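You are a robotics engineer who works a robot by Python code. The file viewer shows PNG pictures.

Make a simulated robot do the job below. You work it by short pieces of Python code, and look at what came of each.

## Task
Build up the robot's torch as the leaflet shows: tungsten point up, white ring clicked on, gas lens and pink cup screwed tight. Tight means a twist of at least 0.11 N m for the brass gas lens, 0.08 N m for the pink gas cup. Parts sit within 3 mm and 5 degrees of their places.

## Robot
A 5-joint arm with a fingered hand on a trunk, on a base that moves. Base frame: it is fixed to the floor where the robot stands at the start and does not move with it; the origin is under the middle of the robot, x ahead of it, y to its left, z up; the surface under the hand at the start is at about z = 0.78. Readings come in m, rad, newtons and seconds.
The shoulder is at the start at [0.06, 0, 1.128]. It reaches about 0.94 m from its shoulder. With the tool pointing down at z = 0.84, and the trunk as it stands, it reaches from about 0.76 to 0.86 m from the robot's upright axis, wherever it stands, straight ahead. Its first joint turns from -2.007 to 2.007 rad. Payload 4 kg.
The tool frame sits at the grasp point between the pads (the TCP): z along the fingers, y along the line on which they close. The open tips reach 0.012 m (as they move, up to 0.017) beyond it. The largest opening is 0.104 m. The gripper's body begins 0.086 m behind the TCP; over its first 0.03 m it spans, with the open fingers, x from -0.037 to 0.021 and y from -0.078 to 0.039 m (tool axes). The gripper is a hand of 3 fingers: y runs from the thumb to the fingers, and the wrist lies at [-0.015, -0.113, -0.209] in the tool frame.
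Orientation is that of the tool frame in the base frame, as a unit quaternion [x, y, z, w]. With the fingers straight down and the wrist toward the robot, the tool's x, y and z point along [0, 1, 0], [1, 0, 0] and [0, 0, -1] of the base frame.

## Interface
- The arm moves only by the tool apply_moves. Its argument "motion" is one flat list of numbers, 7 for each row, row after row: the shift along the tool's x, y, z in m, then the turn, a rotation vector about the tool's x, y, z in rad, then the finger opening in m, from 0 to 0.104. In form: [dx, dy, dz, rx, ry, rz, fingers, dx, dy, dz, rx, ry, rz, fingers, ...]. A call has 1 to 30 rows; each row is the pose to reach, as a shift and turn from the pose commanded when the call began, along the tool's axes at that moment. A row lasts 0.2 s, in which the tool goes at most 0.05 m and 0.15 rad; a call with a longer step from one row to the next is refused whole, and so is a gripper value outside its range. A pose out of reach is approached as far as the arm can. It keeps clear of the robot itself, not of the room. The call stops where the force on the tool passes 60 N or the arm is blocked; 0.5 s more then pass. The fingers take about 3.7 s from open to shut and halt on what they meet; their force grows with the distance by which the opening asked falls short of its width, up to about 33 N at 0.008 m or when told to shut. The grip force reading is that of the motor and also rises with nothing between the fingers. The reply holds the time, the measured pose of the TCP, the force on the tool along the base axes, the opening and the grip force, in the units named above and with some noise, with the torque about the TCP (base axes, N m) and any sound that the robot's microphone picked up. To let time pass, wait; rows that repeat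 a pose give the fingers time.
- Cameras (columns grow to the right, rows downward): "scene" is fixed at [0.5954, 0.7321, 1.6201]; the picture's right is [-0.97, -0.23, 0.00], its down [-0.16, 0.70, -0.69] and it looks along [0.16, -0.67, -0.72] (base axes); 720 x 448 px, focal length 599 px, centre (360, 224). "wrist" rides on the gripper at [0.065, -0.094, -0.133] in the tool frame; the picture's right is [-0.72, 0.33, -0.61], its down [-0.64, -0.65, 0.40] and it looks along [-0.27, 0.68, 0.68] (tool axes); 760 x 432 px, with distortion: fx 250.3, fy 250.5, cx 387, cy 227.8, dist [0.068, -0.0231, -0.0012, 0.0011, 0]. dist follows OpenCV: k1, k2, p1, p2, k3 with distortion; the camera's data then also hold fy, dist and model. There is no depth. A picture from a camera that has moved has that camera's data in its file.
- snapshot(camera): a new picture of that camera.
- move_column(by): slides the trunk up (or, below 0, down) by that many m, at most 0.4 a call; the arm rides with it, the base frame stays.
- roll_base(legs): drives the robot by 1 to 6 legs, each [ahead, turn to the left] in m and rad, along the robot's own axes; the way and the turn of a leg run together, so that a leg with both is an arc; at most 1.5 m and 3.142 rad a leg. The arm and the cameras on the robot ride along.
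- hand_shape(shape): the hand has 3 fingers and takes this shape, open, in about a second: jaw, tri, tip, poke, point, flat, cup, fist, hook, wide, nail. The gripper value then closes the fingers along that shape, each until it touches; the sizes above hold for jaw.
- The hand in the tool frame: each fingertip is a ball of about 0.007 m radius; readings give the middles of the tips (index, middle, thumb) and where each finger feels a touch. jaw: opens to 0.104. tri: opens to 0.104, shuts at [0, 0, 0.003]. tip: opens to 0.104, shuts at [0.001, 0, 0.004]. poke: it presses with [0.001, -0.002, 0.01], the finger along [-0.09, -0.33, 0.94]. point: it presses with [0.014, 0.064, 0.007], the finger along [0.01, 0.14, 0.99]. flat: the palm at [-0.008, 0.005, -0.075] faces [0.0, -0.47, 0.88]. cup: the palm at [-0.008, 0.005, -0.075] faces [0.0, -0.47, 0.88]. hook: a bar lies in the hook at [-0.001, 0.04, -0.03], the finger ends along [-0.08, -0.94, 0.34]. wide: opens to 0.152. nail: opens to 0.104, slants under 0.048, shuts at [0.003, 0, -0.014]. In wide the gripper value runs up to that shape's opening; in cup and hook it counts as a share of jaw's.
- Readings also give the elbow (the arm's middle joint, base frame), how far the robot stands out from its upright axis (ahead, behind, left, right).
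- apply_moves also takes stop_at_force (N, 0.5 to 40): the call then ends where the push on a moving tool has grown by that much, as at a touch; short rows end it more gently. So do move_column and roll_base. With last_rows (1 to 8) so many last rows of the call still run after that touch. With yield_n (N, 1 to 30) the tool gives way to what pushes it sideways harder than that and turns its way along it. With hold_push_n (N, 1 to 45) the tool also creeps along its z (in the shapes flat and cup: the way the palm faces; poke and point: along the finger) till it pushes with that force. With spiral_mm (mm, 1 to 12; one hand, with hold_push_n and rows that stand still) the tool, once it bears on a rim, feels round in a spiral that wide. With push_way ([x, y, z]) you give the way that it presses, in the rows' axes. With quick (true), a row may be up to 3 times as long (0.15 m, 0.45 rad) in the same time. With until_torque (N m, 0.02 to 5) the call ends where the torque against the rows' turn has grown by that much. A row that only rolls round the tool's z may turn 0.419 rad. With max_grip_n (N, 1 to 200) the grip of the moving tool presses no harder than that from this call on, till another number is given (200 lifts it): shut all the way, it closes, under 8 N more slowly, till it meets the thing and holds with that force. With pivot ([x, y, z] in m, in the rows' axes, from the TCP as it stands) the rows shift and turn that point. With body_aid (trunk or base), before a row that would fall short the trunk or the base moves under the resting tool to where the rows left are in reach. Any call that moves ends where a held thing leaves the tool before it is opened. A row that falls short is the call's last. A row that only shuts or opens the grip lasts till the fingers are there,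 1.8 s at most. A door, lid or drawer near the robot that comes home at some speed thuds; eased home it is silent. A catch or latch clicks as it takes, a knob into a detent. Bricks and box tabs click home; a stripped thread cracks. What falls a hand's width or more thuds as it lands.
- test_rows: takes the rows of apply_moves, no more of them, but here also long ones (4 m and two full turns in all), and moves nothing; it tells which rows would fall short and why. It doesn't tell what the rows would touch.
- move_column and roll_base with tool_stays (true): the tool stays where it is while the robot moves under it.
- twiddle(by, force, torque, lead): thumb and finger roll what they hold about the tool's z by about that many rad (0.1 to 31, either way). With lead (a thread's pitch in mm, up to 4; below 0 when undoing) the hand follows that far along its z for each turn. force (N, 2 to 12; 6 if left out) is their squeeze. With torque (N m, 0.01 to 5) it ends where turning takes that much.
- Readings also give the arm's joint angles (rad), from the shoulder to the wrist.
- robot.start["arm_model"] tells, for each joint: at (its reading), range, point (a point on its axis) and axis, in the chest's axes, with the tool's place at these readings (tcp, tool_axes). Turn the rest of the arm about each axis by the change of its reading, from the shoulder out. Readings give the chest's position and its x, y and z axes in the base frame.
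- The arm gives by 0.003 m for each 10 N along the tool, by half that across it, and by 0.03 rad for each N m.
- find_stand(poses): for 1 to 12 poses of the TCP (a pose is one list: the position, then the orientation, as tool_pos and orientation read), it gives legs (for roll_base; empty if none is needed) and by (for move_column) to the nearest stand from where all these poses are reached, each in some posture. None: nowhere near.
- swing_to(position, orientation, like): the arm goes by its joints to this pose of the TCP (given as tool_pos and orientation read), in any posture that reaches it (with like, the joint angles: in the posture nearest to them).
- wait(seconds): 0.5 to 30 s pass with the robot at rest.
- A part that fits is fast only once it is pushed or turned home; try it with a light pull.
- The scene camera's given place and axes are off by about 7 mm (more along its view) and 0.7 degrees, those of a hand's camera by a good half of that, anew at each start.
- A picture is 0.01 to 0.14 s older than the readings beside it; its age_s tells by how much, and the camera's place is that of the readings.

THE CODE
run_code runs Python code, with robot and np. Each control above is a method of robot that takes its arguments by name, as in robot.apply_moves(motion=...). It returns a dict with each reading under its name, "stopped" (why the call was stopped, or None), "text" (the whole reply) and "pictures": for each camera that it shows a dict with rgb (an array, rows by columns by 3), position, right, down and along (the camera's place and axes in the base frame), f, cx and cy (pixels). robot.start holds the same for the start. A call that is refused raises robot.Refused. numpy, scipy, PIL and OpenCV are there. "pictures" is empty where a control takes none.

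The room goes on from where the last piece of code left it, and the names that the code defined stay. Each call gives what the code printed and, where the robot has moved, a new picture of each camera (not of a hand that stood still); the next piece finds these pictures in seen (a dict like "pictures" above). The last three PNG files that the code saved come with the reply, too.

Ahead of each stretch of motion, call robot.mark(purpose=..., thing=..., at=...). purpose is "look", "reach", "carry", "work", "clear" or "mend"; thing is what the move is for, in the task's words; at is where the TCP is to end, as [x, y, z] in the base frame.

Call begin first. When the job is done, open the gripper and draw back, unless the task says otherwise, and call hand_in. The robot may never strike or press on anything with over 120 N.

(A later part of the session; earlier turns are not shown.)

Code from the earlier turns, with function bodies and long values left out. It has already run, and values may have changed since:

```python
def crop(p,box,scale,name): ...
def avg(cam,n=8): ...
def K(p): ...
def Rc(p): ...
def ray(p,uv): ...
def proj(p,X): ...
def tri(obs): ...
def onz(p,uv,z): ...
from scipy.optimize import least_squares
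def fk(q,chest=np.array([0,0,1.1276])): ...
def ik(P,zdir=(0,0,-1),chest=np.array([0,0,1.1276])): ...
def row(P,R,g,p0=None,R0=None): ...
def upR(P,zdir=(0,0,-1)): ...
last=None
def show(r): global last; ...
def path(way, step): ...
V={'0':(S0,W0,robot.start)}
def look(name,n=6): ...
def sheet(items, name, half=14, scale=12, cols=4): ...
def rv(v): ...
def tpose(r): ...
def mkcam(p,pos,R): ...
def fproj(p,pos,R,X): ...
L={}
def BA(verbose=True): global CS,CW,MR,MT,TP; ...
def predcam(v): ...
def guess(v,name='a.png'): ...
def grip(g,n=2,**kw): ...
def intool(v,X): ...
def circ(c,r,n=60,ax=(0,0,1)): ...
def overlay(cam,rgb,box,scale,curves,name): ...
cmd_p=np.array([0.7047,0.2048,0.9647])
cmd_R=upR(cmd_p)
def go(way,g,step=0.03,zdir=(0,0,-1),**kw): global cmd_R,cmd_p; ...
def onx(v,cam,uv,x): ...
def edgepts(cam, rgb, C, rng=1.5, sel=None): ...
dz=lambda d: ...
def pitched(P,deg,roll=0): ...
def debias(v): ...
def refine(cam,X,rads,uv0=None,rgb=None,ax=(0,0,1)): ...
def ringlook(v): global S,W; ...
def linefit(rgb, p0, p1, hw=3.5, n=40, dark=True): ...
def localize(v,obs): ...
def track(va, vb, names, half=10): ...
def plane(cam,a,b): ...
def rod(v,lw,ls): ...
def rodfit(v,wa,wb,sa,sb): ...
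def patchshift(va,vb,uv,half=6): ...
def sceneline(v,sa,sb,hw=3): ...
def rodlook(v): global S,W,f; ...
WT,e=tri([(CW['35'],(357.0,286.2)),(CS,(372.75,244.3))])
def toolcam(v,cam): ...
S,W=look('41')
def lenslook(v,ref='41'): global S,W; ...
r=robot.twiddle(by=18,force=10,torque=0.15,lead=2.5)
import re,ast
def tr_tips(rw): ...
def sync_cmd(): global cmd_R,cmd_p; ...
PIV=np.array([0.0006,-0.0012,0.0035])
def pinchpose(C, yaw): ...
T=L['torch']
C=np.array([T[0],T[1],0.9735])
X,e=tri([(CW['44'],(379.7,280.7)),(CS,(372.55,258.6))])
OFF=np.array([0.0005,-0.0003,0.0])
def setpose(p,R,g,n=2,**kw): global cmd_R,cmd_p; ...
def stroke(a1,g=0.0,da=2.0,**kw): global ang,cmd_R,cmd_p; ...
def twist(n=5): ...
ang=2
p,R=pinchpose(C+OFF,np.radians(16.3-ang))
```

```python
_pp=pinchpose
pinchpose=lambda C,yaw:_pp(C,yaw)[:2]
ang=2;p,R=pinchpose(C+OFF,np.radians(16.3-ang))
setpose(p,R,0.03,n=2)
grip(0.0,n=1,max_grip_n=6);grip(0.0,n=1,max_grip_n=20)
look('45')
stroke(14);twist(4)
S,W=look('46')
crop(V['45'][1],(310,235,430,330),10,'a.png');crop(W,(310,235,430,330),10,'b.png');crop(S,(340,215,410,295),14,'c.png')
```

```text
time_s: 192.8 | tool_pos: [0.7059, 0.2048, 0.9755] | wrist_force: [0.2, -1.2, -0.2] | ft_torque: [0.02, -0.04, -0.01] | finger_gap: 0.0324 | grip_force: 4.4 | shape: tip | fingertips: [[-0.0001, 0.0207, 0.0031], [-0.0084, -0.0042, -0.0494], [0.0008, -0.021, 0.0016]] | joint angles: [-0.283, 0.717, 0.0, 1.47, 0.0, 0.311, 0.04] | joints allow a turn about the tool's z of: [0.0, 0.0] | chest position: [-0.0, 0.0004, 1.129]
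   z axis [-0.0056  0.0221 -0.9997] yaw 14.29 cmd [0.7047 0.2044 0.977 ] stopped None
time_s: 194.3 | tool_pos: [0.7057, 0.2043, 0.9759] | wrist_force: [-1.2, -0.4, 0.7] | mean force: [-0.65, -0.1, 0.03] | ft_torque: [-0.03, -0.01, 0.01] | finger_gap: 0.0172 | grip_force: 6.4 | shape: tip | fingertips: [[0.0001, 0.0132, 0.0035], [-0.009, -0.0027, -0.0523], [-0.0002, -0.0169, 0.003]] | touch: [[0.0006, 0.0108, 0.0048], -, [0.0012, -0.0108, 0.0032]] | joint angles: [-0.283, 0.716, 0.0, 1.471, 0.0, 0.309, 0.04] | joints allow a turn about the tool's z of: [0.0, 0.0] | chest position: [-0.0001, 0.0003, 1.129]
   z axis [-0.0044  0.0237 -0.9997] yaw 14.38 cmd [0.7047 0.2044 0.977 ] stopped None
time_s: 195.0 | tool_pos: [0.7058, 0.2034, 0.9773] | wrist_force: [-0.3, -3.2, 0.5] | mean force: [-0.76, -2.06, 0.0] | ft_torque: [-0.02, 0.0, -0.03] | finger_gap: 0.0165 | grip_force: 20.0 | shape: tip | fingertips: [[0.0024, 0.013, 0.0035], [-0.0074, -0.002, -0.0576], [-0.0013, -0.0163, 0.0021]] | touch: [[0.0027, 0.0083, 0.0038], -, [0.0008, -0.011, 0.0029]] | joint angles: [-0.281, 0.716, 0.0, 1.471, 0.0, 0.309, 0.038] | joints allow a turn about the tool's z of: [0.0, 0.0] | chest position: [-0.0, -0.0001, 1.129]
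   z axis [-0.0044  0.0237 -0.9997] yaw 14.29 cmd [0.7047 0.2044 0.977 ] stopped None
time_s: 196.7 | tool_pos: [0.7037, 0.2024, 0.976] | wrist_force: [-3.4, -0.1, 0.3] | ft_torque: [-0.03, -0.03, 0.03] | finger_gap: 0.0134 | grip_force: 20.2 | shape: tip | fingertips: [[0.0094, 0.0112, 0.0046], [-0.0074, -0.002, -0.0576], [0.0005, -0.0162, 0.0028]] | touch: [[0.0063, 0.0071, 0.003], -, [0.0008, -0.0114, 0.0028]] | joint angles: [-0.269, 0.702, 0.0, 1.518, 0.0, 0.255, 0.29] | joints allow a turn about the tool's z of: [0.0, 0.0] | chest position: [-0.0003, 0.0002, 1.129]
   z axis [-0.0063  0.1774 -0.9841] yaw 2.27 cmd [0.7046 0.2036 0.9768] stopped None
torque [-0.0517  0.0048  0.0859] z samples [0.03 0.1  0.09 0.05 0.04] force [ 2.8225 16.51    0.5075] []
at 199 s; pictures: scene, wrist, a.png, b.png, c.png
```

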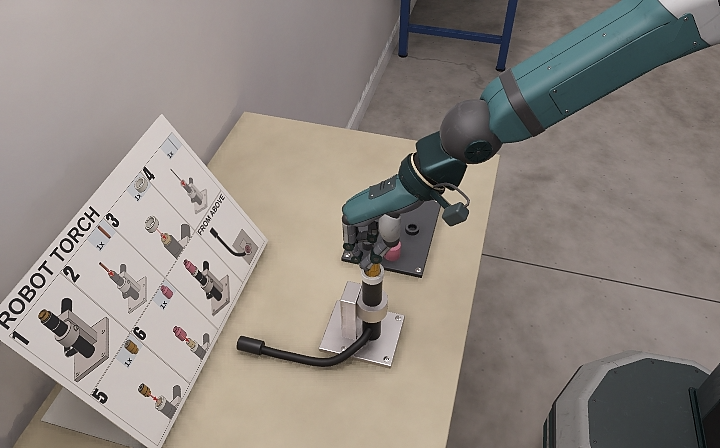

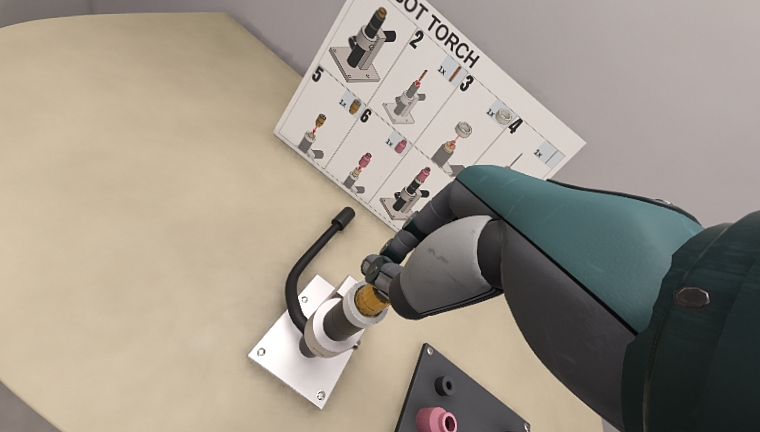

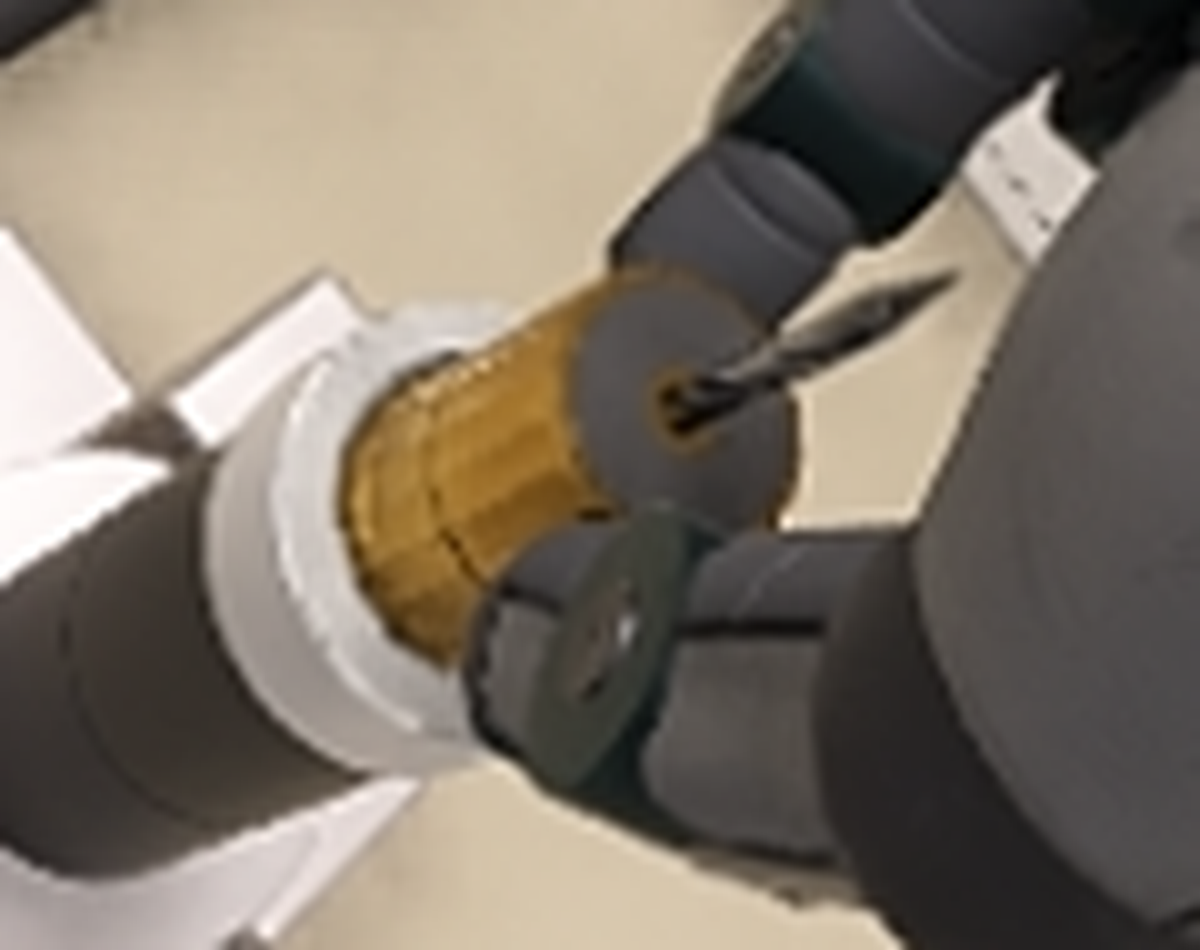

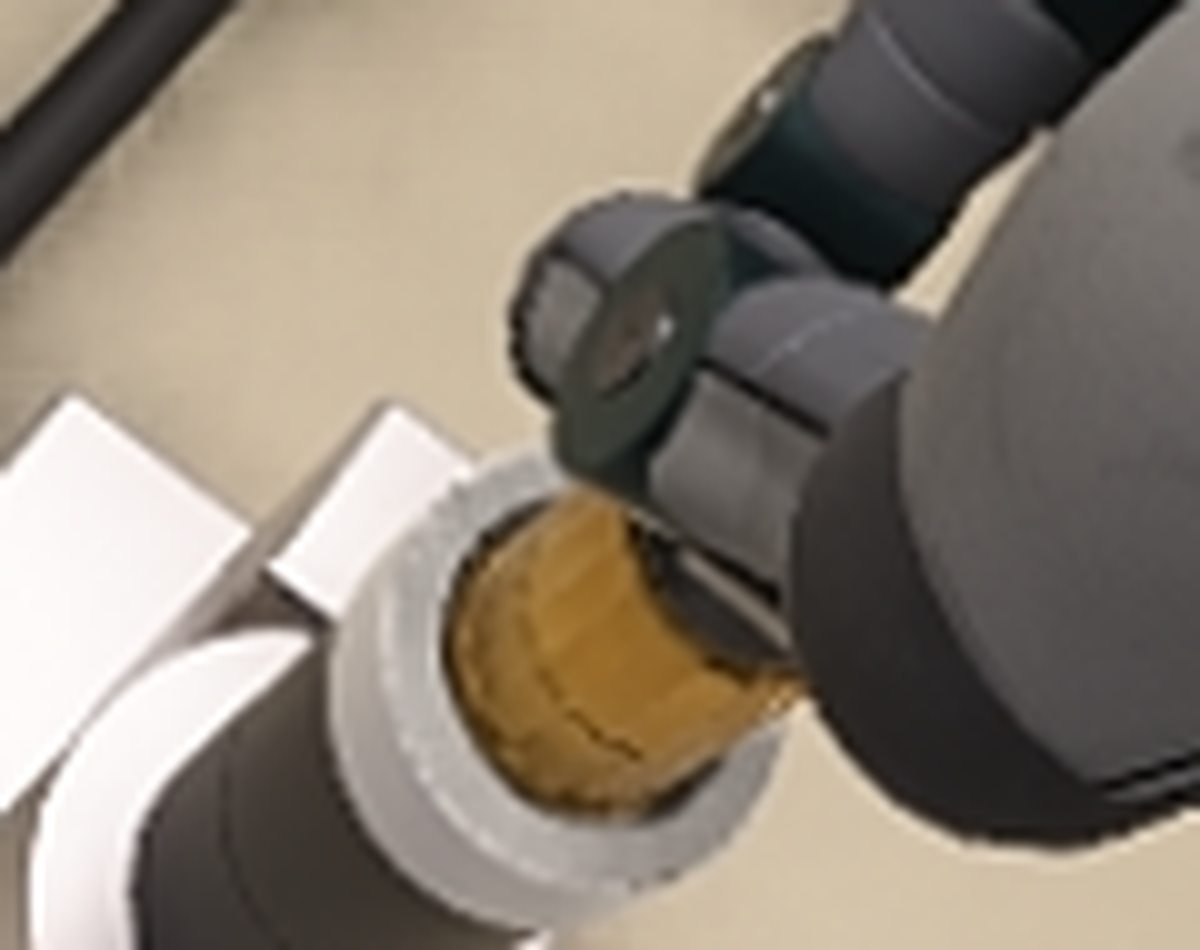

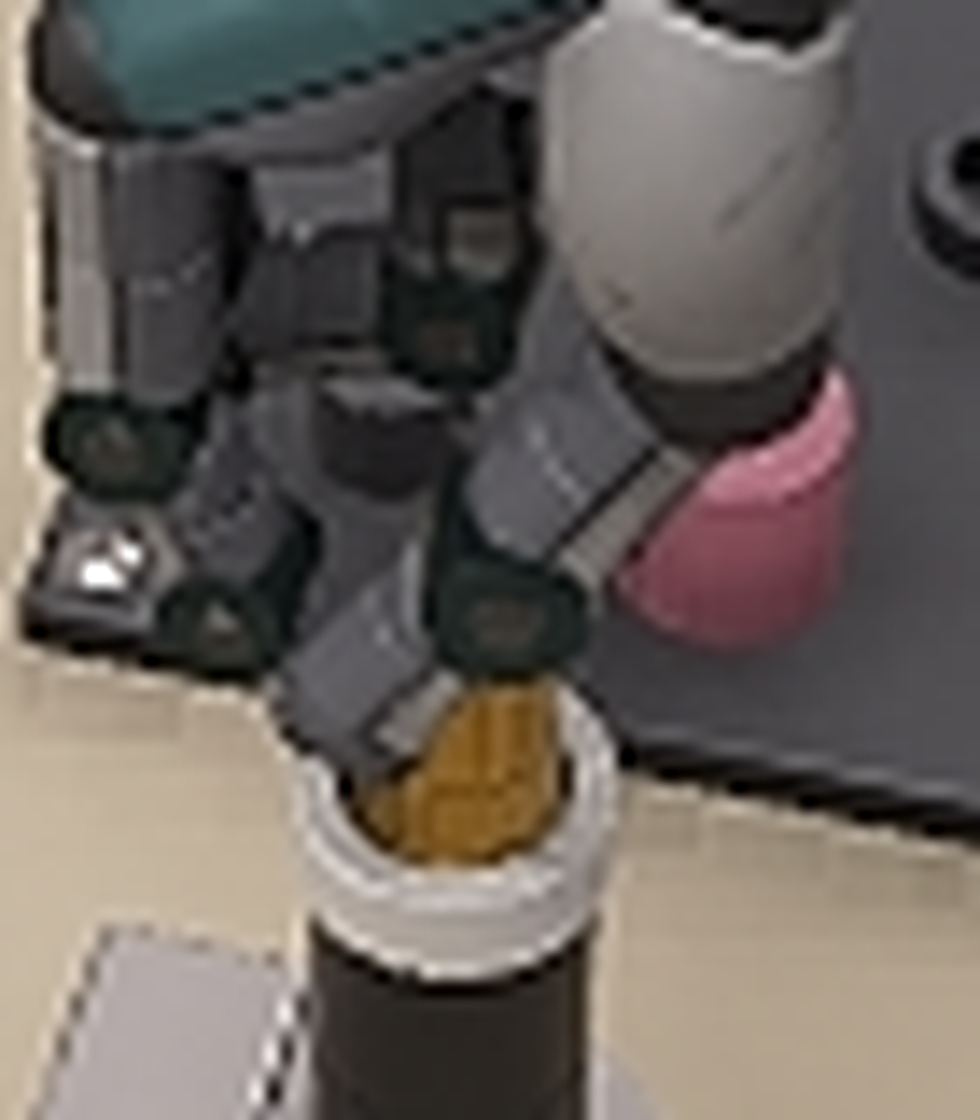

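```python
robot.mark(purpose='mend',thing='brass gas lens',at=[float(x) for x in cmd_p])
r=grip(0.034,n=2,max_grip_n=8)
S,W=look('47')
G=guess('47');print(G)
crop(W,(310,225,430,330),10,'b.png');crop(S,(340,215,410,295),14,'c.png')
```

```text
time_s: 202.6 | tool_pos: [0.7076, 0.2144, 0.9797] | wrist_force: [-0.2, 0.1, 0.3] | mean force: [0.07, 0.03, 0.0] | ft_torque: [0.02, 0.0, -0.04] | finger_gap: 0.018 | grip_force: 0.1 | shape: tip | fingertips: [[-0.0022, 0.0297, 0.0071], [-0.0088, -0.0033, -0.0463], [-0.0001, -0.0243, 0.0029]] | joint angles: [-0.283, 0.71, 0.0, 1.494, 0.0, 0.262, 0.295] | joints allow a turn about the tool's z of: [0.0, 0.0] | chest position: [-0.0, 0.0006, 1.1286]
   z axis [-0.0004  0.1817 -0.9834] yaw 2.88 cmd [0.7046 0.2036 0.9768] stopped None
{'L1': array([587.0178, 146.2959]), 'collet': array([466.1986, 386.4948]), 'cup': array([450.5473, 426.7537]), 'pA': array([263.1674, 354.011 ]), 'pB': array([321.9867, 397.9843]), 'pC': array([354.5719, 339.4479]), 'screw2': array([430.6964, 353.5824]), 'torch': array([370.1758, 304.3399]), 'col2': array([468.7792, 389.3577]), 'ctop': array([374.2543, 301.2819]), 'ring3': array([485.4317, 412.8354])}
at 204 s; pictures: scene, wrist, a.png, b.png, c.png
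```

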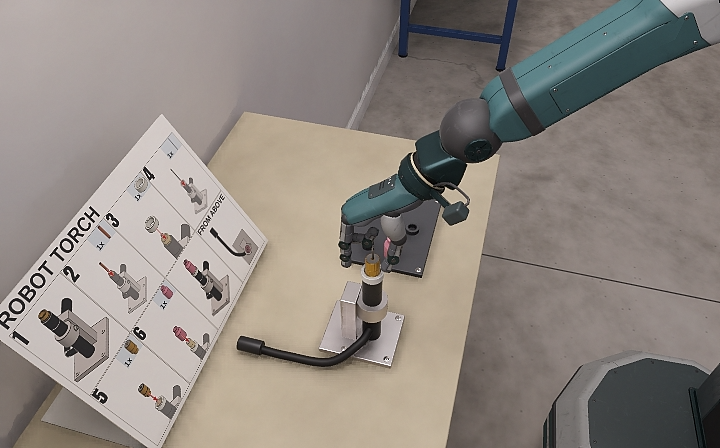

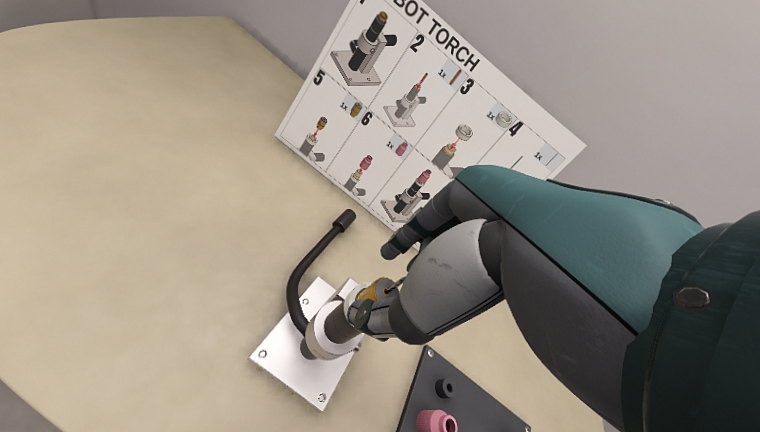

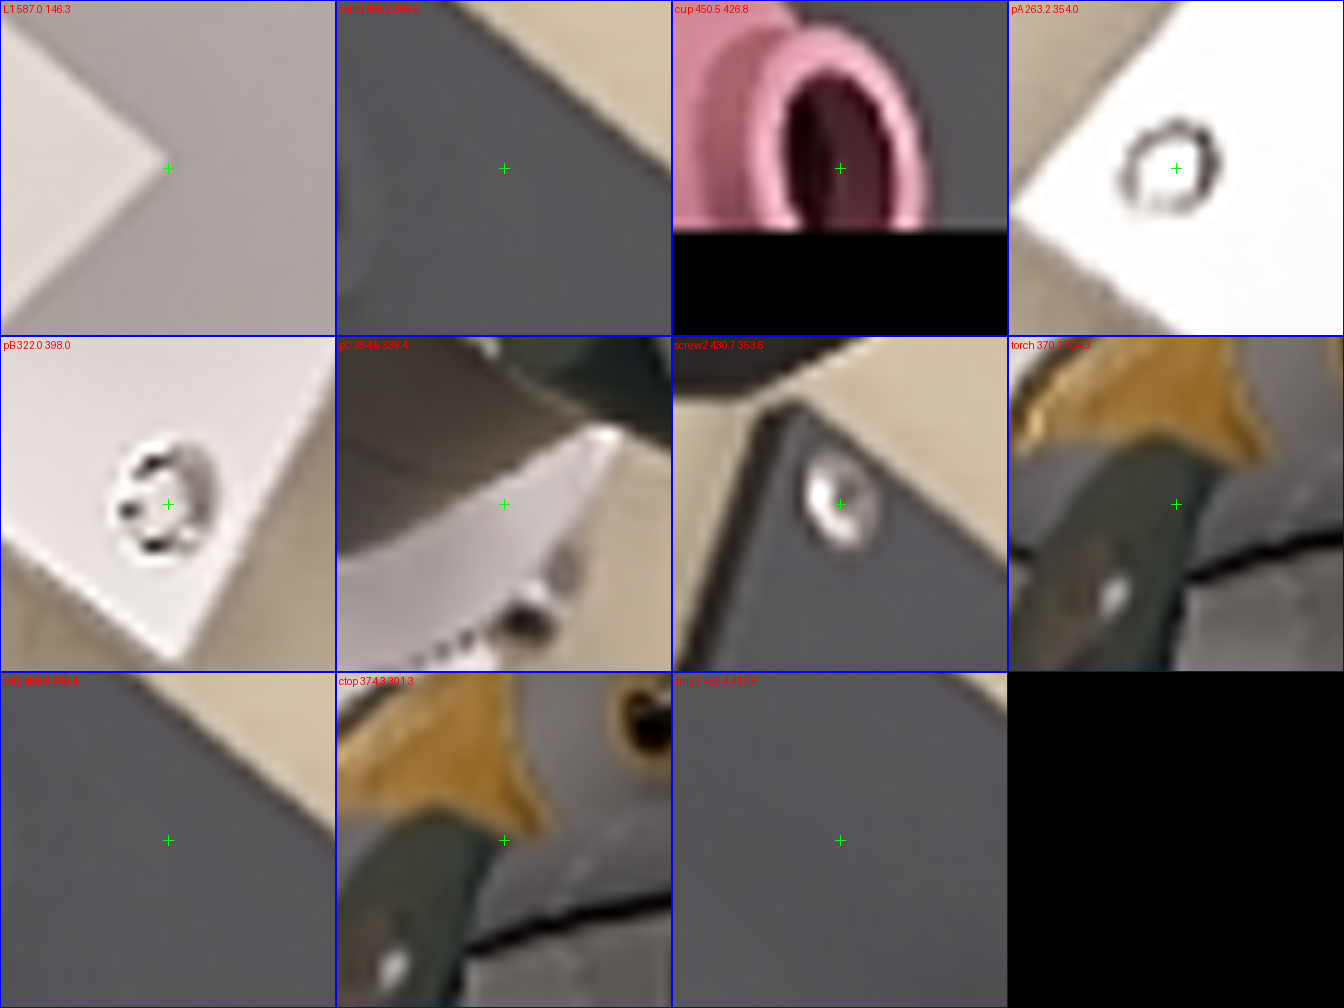

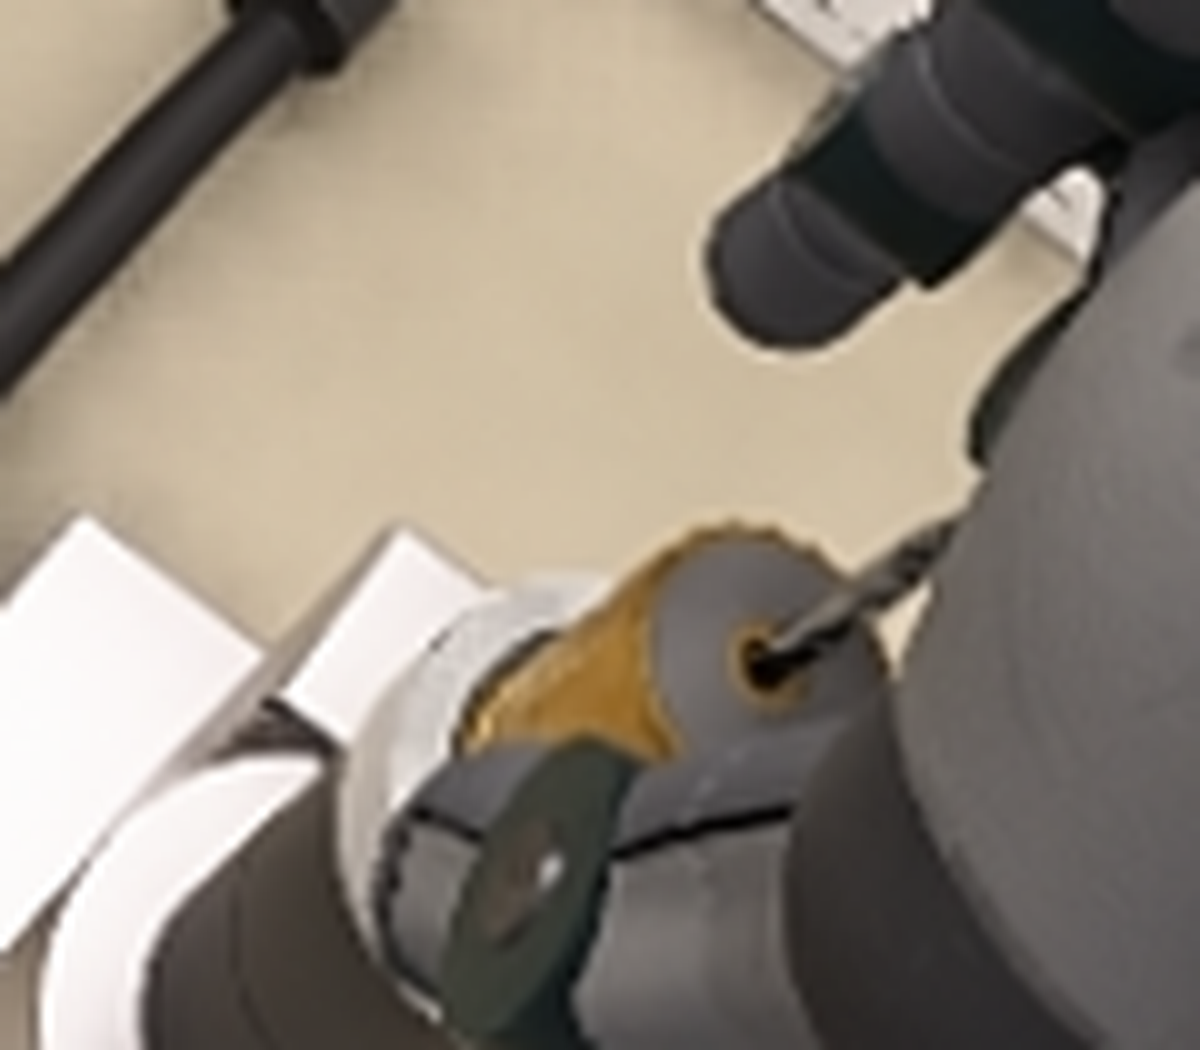

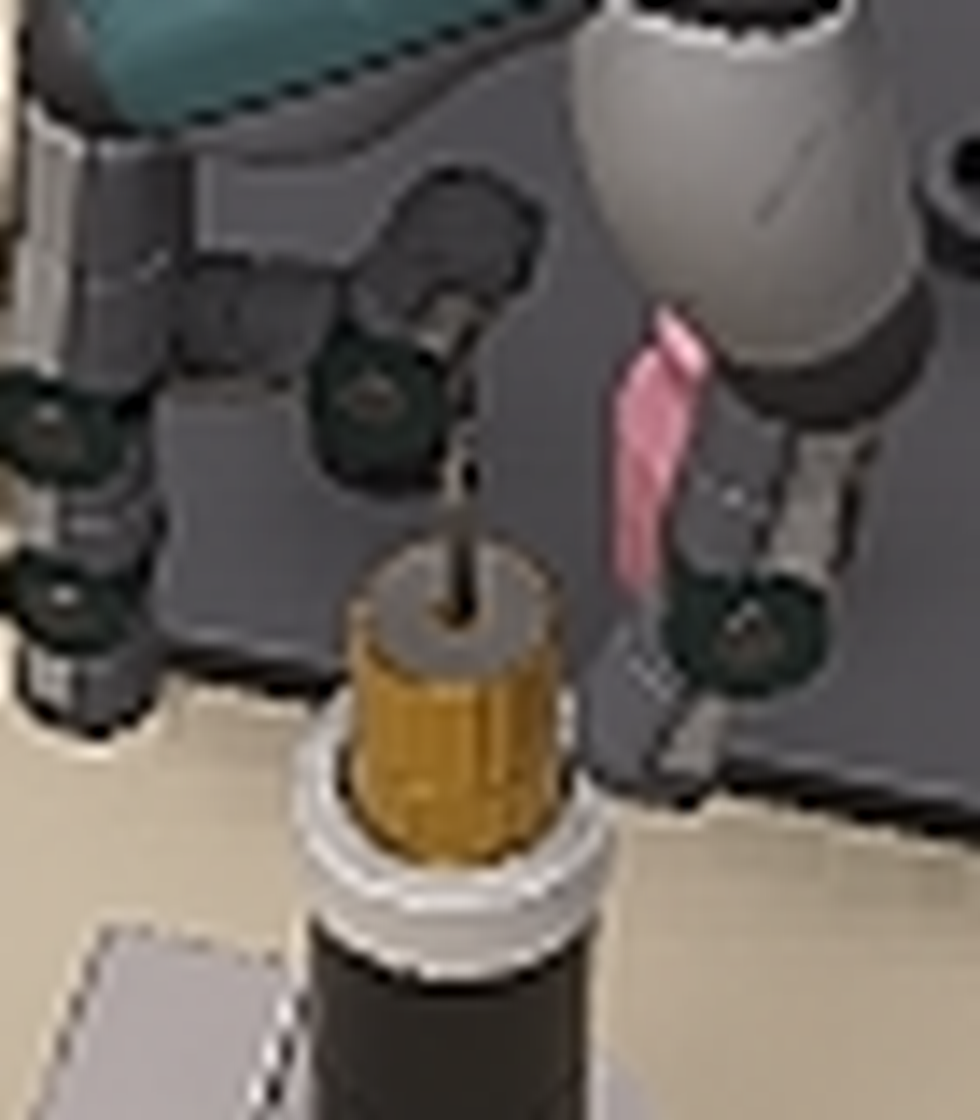

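```python
sync_cmd()
OFF=np.array([-0.0002,0.0,0.0]);ang=2;p,R=pinchpose(C+OFF,np.radians(16.3-ang))
robot.mark(purpose='mend',thing='brass gas lens',at=[float(x) for x in p])
setpose(p,R,0.03,n=4)
r=robot.wait(seconds=0.5);show(r)
lenslook('48','43')
```

```text
cmd [0.7045 0.2035 0.9769] [-0.0071  0.1761 -0.9843] 2.3064915577567757
time_s: 210.0 | tool_pos: [0.7047, 0.2053, 0.9778] | wrist_force: [0.1, 0.5, -0.2] | ft_torque: [0.01, 0.0, -0.02] | finger_gap: 0.0128 | grip_force: 0.1 | shape: tip | fingertips: [[-0.0022, 0.0297, 0.0071], [-0.0088, -0.0033, -0.0463], [-0.0004, -0.0227, 0.003]] | joint angles: [-0.283, 0.714, 0.0, 1.468, 0.0, 0.318, 0.047] | joints allow a turn about the tool's z of: [0.0, 0.0] | chest position: [-0.0, 0.0005, 1.1286]
   z axis [-0.0091  0.0274 -0.9996] yaw 14.06 cmd [0.704  0.2047 0.977 ] stopped None
time_s: 210.6 | tool_pos: [0.7046, 0.2054, 0.9777] | wrist_force: [0.5, -0.6, 0.9] | mean force: [-0.04, -0.09, 0.33] | ft_torque: [0.01, 0.0, -0.01] | finger_gap: 0.0128 | grip_force: 0.0 | shape: tip | fingertips: [[-0.0022, 0.0297, 0.0071], [-0.0088, -0.0033, -0.0463], [-0.0004, -0.0227, 0.003]] | joint angles: [-0.283, 0.714, 0.0, 1.468, 0.0, 0.318, 0.047] | chest position: [-0.0, 0.0006, 1.1286]
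   z axis [-0.0091  0.0274 -0.9996] yaw 14.06 cmd [0.704  0.2047 0.977 ] stopped None
pose 48 [0.7041 0.205  0.9778] corr [-0.0005 -0.0004  0.0001 -0.0005  0.0002  0.0005] res [-0.009   0.0238 -0.01    0.019   0.0314 -0.0299]
torch in tool [-0.0003 -0.0011  0.0253] axis at pinch [ 0.0003 -0.0012  0.0035]
at 212 s; pictures: scene, wrist, c.png, b.png
```

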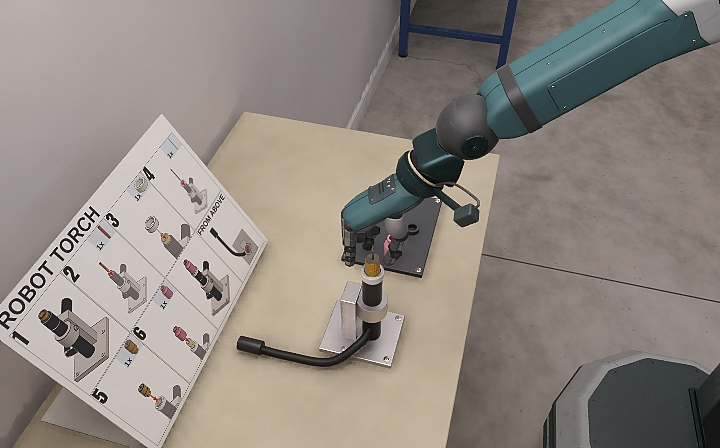

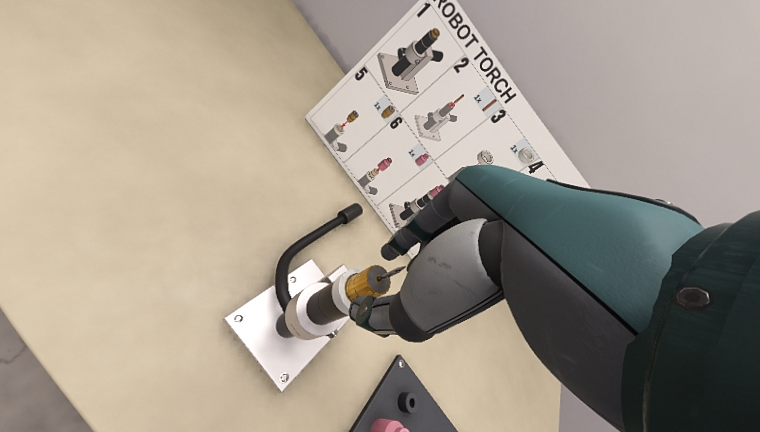

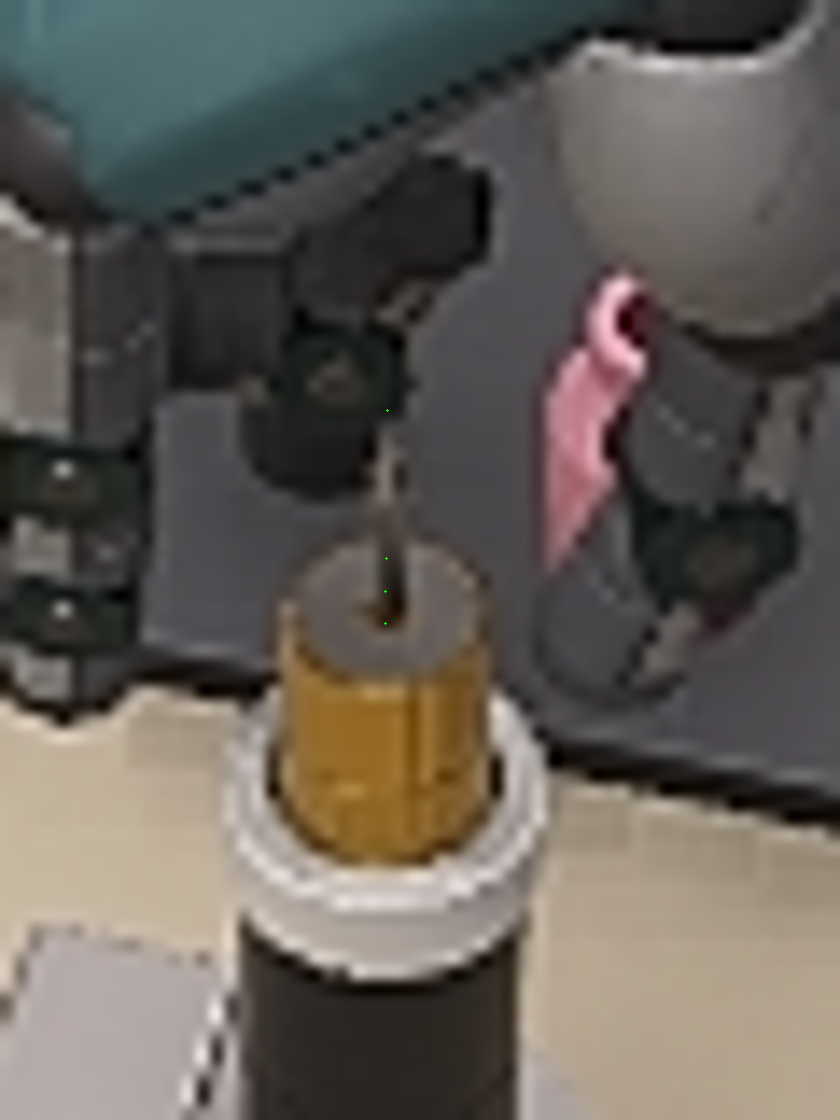

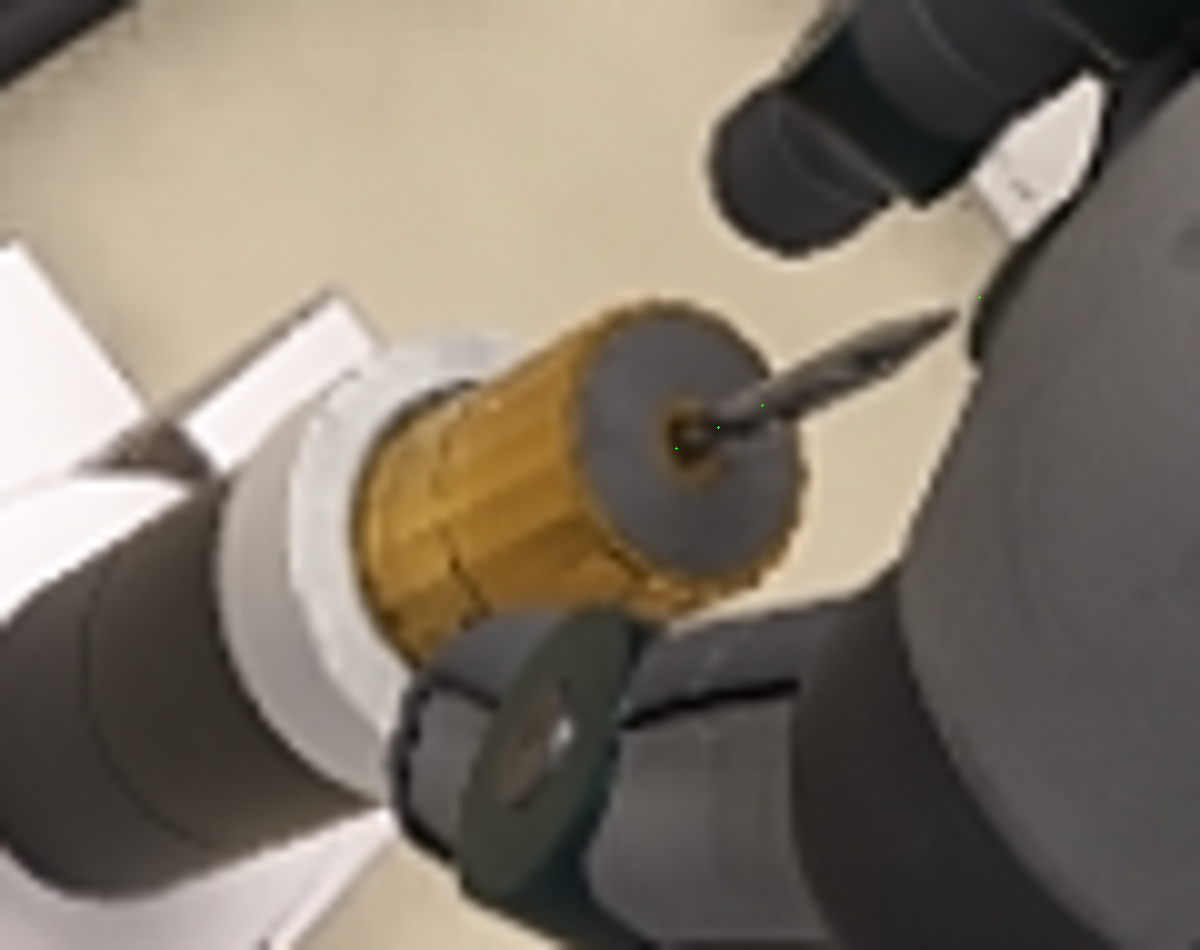

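```python
r=robot.hand_shape(shape='tip');show(r)
r=grip(0.03,n=2,max_grip_n=12)
if abs(r['fingertips'][0][2]-0.004)<0.002 and abs(r['fingertips'][0][0])<0.0015:
    robot.mark(purpose='work',thing='brass gas lens',at=[float(x) for x in cmd_p])
    r=robot.twiddle(by=2.0,force=12,lead=1.0);show(r)
lenslook('49','48')
```

```text
time_s: 215.4 | tool_pos: [0.7046, 0.2054, 0.9777] | wrist_force: [-0.7, 0.8, -0.9] | ft_torque: [0.02, 0.01, -0.02] | finger_gap: 0.0928 | grip_force: 0.0 | shape: tip | fingertips: [[-0.0015, 0.061, 0.0008], [-0.0088, -0.0033, -0.0463], [-0.0005, -0.0592, 0.0016]] | joint angles: [-0.284, 0.714, 0.0, 1.468, 0.0, 0.318, 0.047] | chest position: [-0.0, 0.0006, 1.1286]
   z axis [-0.0091  0.0274 -0.9996] yaw 14.06 cmd [0.704  0.2047 0.977 ] stopped None
time_s: 217.9 | tool_pos: [0.7042, 0.2056, 0.9771] | wrist_force: [-0.6, -0.2, -0.4] | mean force: [0.0, 0.06, -0.13] | ft_torque: [0.01, -0.02, 0.02] | finger_gap: 0.0293 | grip_force: 0.1 | shape: tip | fingertips: [[-0.0003, 0.0218, 0.0042], [-0.0082, -0.0043, -0.0472], [0.0, -0.0229, 0.0025]] | joint angles: [-0.284, 0.716, 0.0, 1.468, 0.0, 0.316, 0.047] | joints allow a turn about the tool's z of: [0.0, 0.0] | chest position: [-0.0, 0.0006, 1.1286]
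   z axis [-0.0091  0.0274 -0.9996] yaw 14.06 cmd [0.704  0.2047 0.977 ] stopped None
time_s: 232.9 | tool_pos: [0.7041, 0.2052, 0.9769] | wrist_force: [-0.5, -0.1, 0.3] | mean force: [-0.19, -0.24, 0.22] | ft_torque: [0.0, 0.01, 0.02] | finger_gap: 0.022 | grip_force: 0.0 | shape: tip | fingertips: [[0.0068, 0.0164, 0.0039], [-0.0091, -0.0022, -0.0497], [-0.0078, -0.0182, 0.003]] | joint angles: [-0.283, 0.716, 0.0, 1.47, 0.0, 0.314, 0.044] | chest position: [-0.0, 0.0006, 1.1286] | fingers rolled: 1.99 | strokes: 6
   z axis [-0.0104  0.0258 -0.9996] yaw 14.38 cmd [0.704  0.2047 0.977 ] stopped None
pose 49 [0.7043 0.2047 0.9768] corr [ 0.0002 -0.0005 -0.0001 -0.0002 -0.0001 -0.002 ] res [ 0.0645 -0.0181 -0.0484 -0.0436 -0.0028  0.1032]
torch in tool [ 0.0001 -0.0013  0.0243] axis at pinch [ 0.0007 -0.0013  0.0035]
at 233 s; pictures: scene, wrist, c.png, b.png
```

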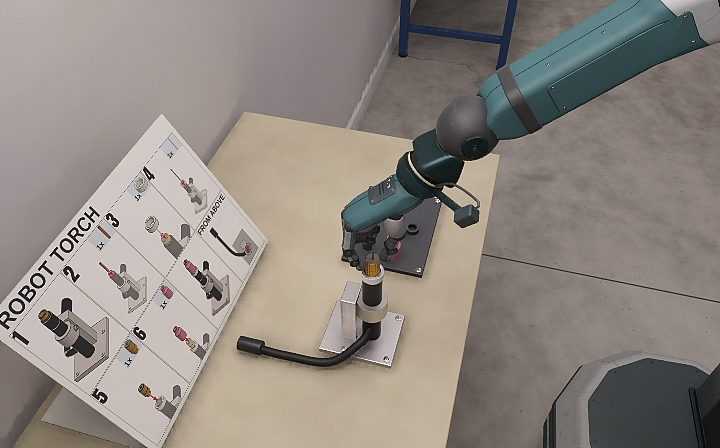

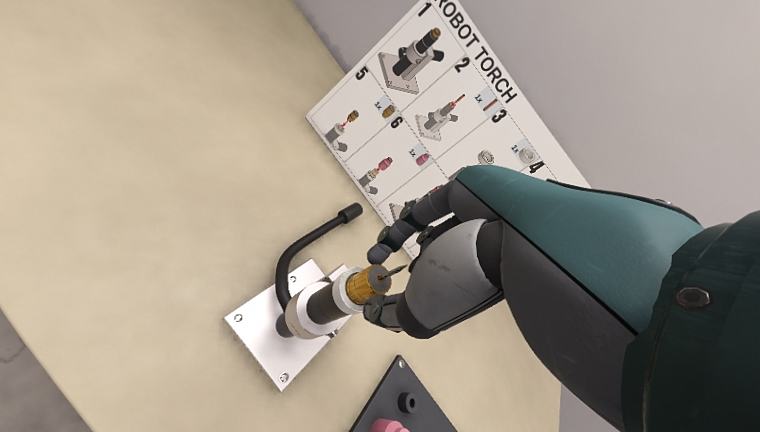

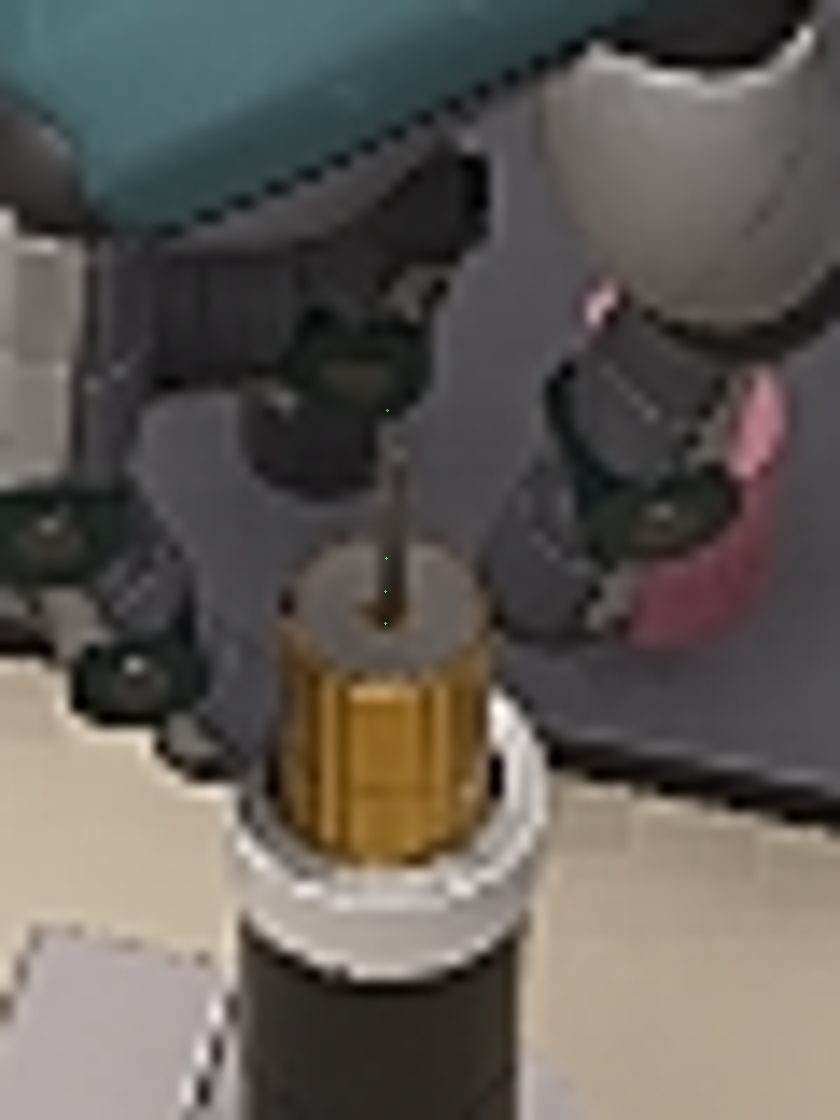

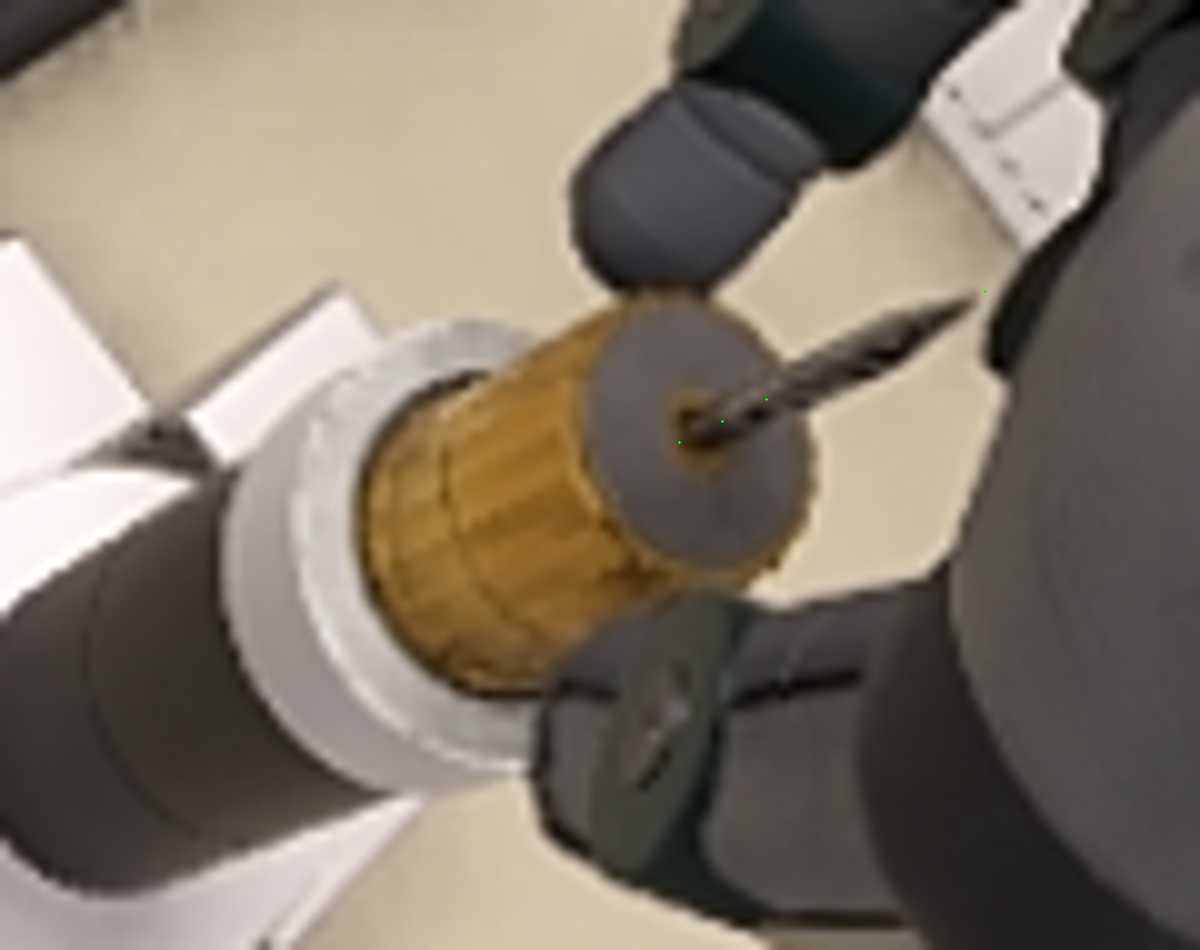

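```python
sync_cmd()
robot.mark(purpose='reach',thing='brass gas lens',at=[0.704,0.205,0.972])
r=go(cmd_p+[0,0,0.04],0.04,step=0.02)
r=robot.hand_shape(shape='tri');show(r)
ang=-20;C=np.array([T[0],T[1],0.969]);OFF=np.zeros(3);PIV=np.array([-0.001,-0.001,0.0035])
p,R=pinchpose(C+dz(0.02),np.radians(16.3-ang))
r=setpose(p,R,0.032,n=12)
S,W=look('50');crop(W,(300,215,440,345),9,'b.png')
```

```text
cmd [0.7036 0.2046 0.9765] [-0.0063  0.0247 -0.9997] 14.300760081521185
time_s: 234.1 | tool_pos: [0.7045, 0.2053, 1.0171] | wrist_force: [-0.8, -0.3, 0.6] | ft_torque: [0.0, 0.0, 0.0] | finger_gap: 0.0406 | grip_force: 0.1 | shape: tip | fingertips: [[0.0006, 0.0262, 0.0041], [-0.0094, -0.0038, -0.0464], [0.0, -0.0275, 0.0025]] | joint angles: [-0.286, 0.658, 0.0, 1.447, 0.0, 0.391, 0.005] | joints allow a turn about the tool's z of: [0.0, 0.0] | chest position: [-0.0, 0.0006, 1.1286]
   z axis [ 0.004  0.002 -1.   ] yaw 16.1 cmd [0.7036 0.2046 1.0165] stopped None
time_s: 234.9 | tool_pos: [0.7046, 0.2053, 1.017] | wrist_force: [0.8, 0.4, 0.1] | ft_torque: [-0.01, 0.0, -0.03] | finger_gap: 0.0945 | grip_force: 0.0 | shape: tri | fingertips: [[0.0077, 0.0563, 0.0034], [-0.0085, 0.0545, 0.0037], [-0.0001, -0.0584, 0.0016]] | joint angles: [-0.284, 0.658, 0.0, 1.445, 0.0, 0.391, 0.005] | chest position: [-0.0, 0.0006, 1.1286]
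   z axis [ 0.004  0.002 -1.   ] yaw 16.1 cmd [0.7036 0.2046 1.0165] stopped None
time_s: 237.9 | tool_pos: [0.7035, 0.2087, 0.9901] | wrist_force: [0.6, -0.1, 0.3] | ft_torque: [-0.02, -0.01, 0.0] | finger_gap: 0.0309 | grip_force: 0.0 | shape: tri | fingertips: [[0.0086, 0.0231, 0.0045], [-0.0089, 0.0224, 0.0043], [0.0004, -0.0243, 0.0027]] | joint angles: [-0.312, 0.682, 0.0, 1.489, 0.0, 0.288, -0.407] | joints allow a turn about the tool's z of: [0.0, 0.0] | chest position: [-0.0, 0.0006, 1.1286]
   z axis [ 0.1454 -0.2048 -0.9679] yaw 36.27 cmd [0.7025 0.2072 0.9921] stopped None
at 238 s; pictures: scene, wrist, b.png
```

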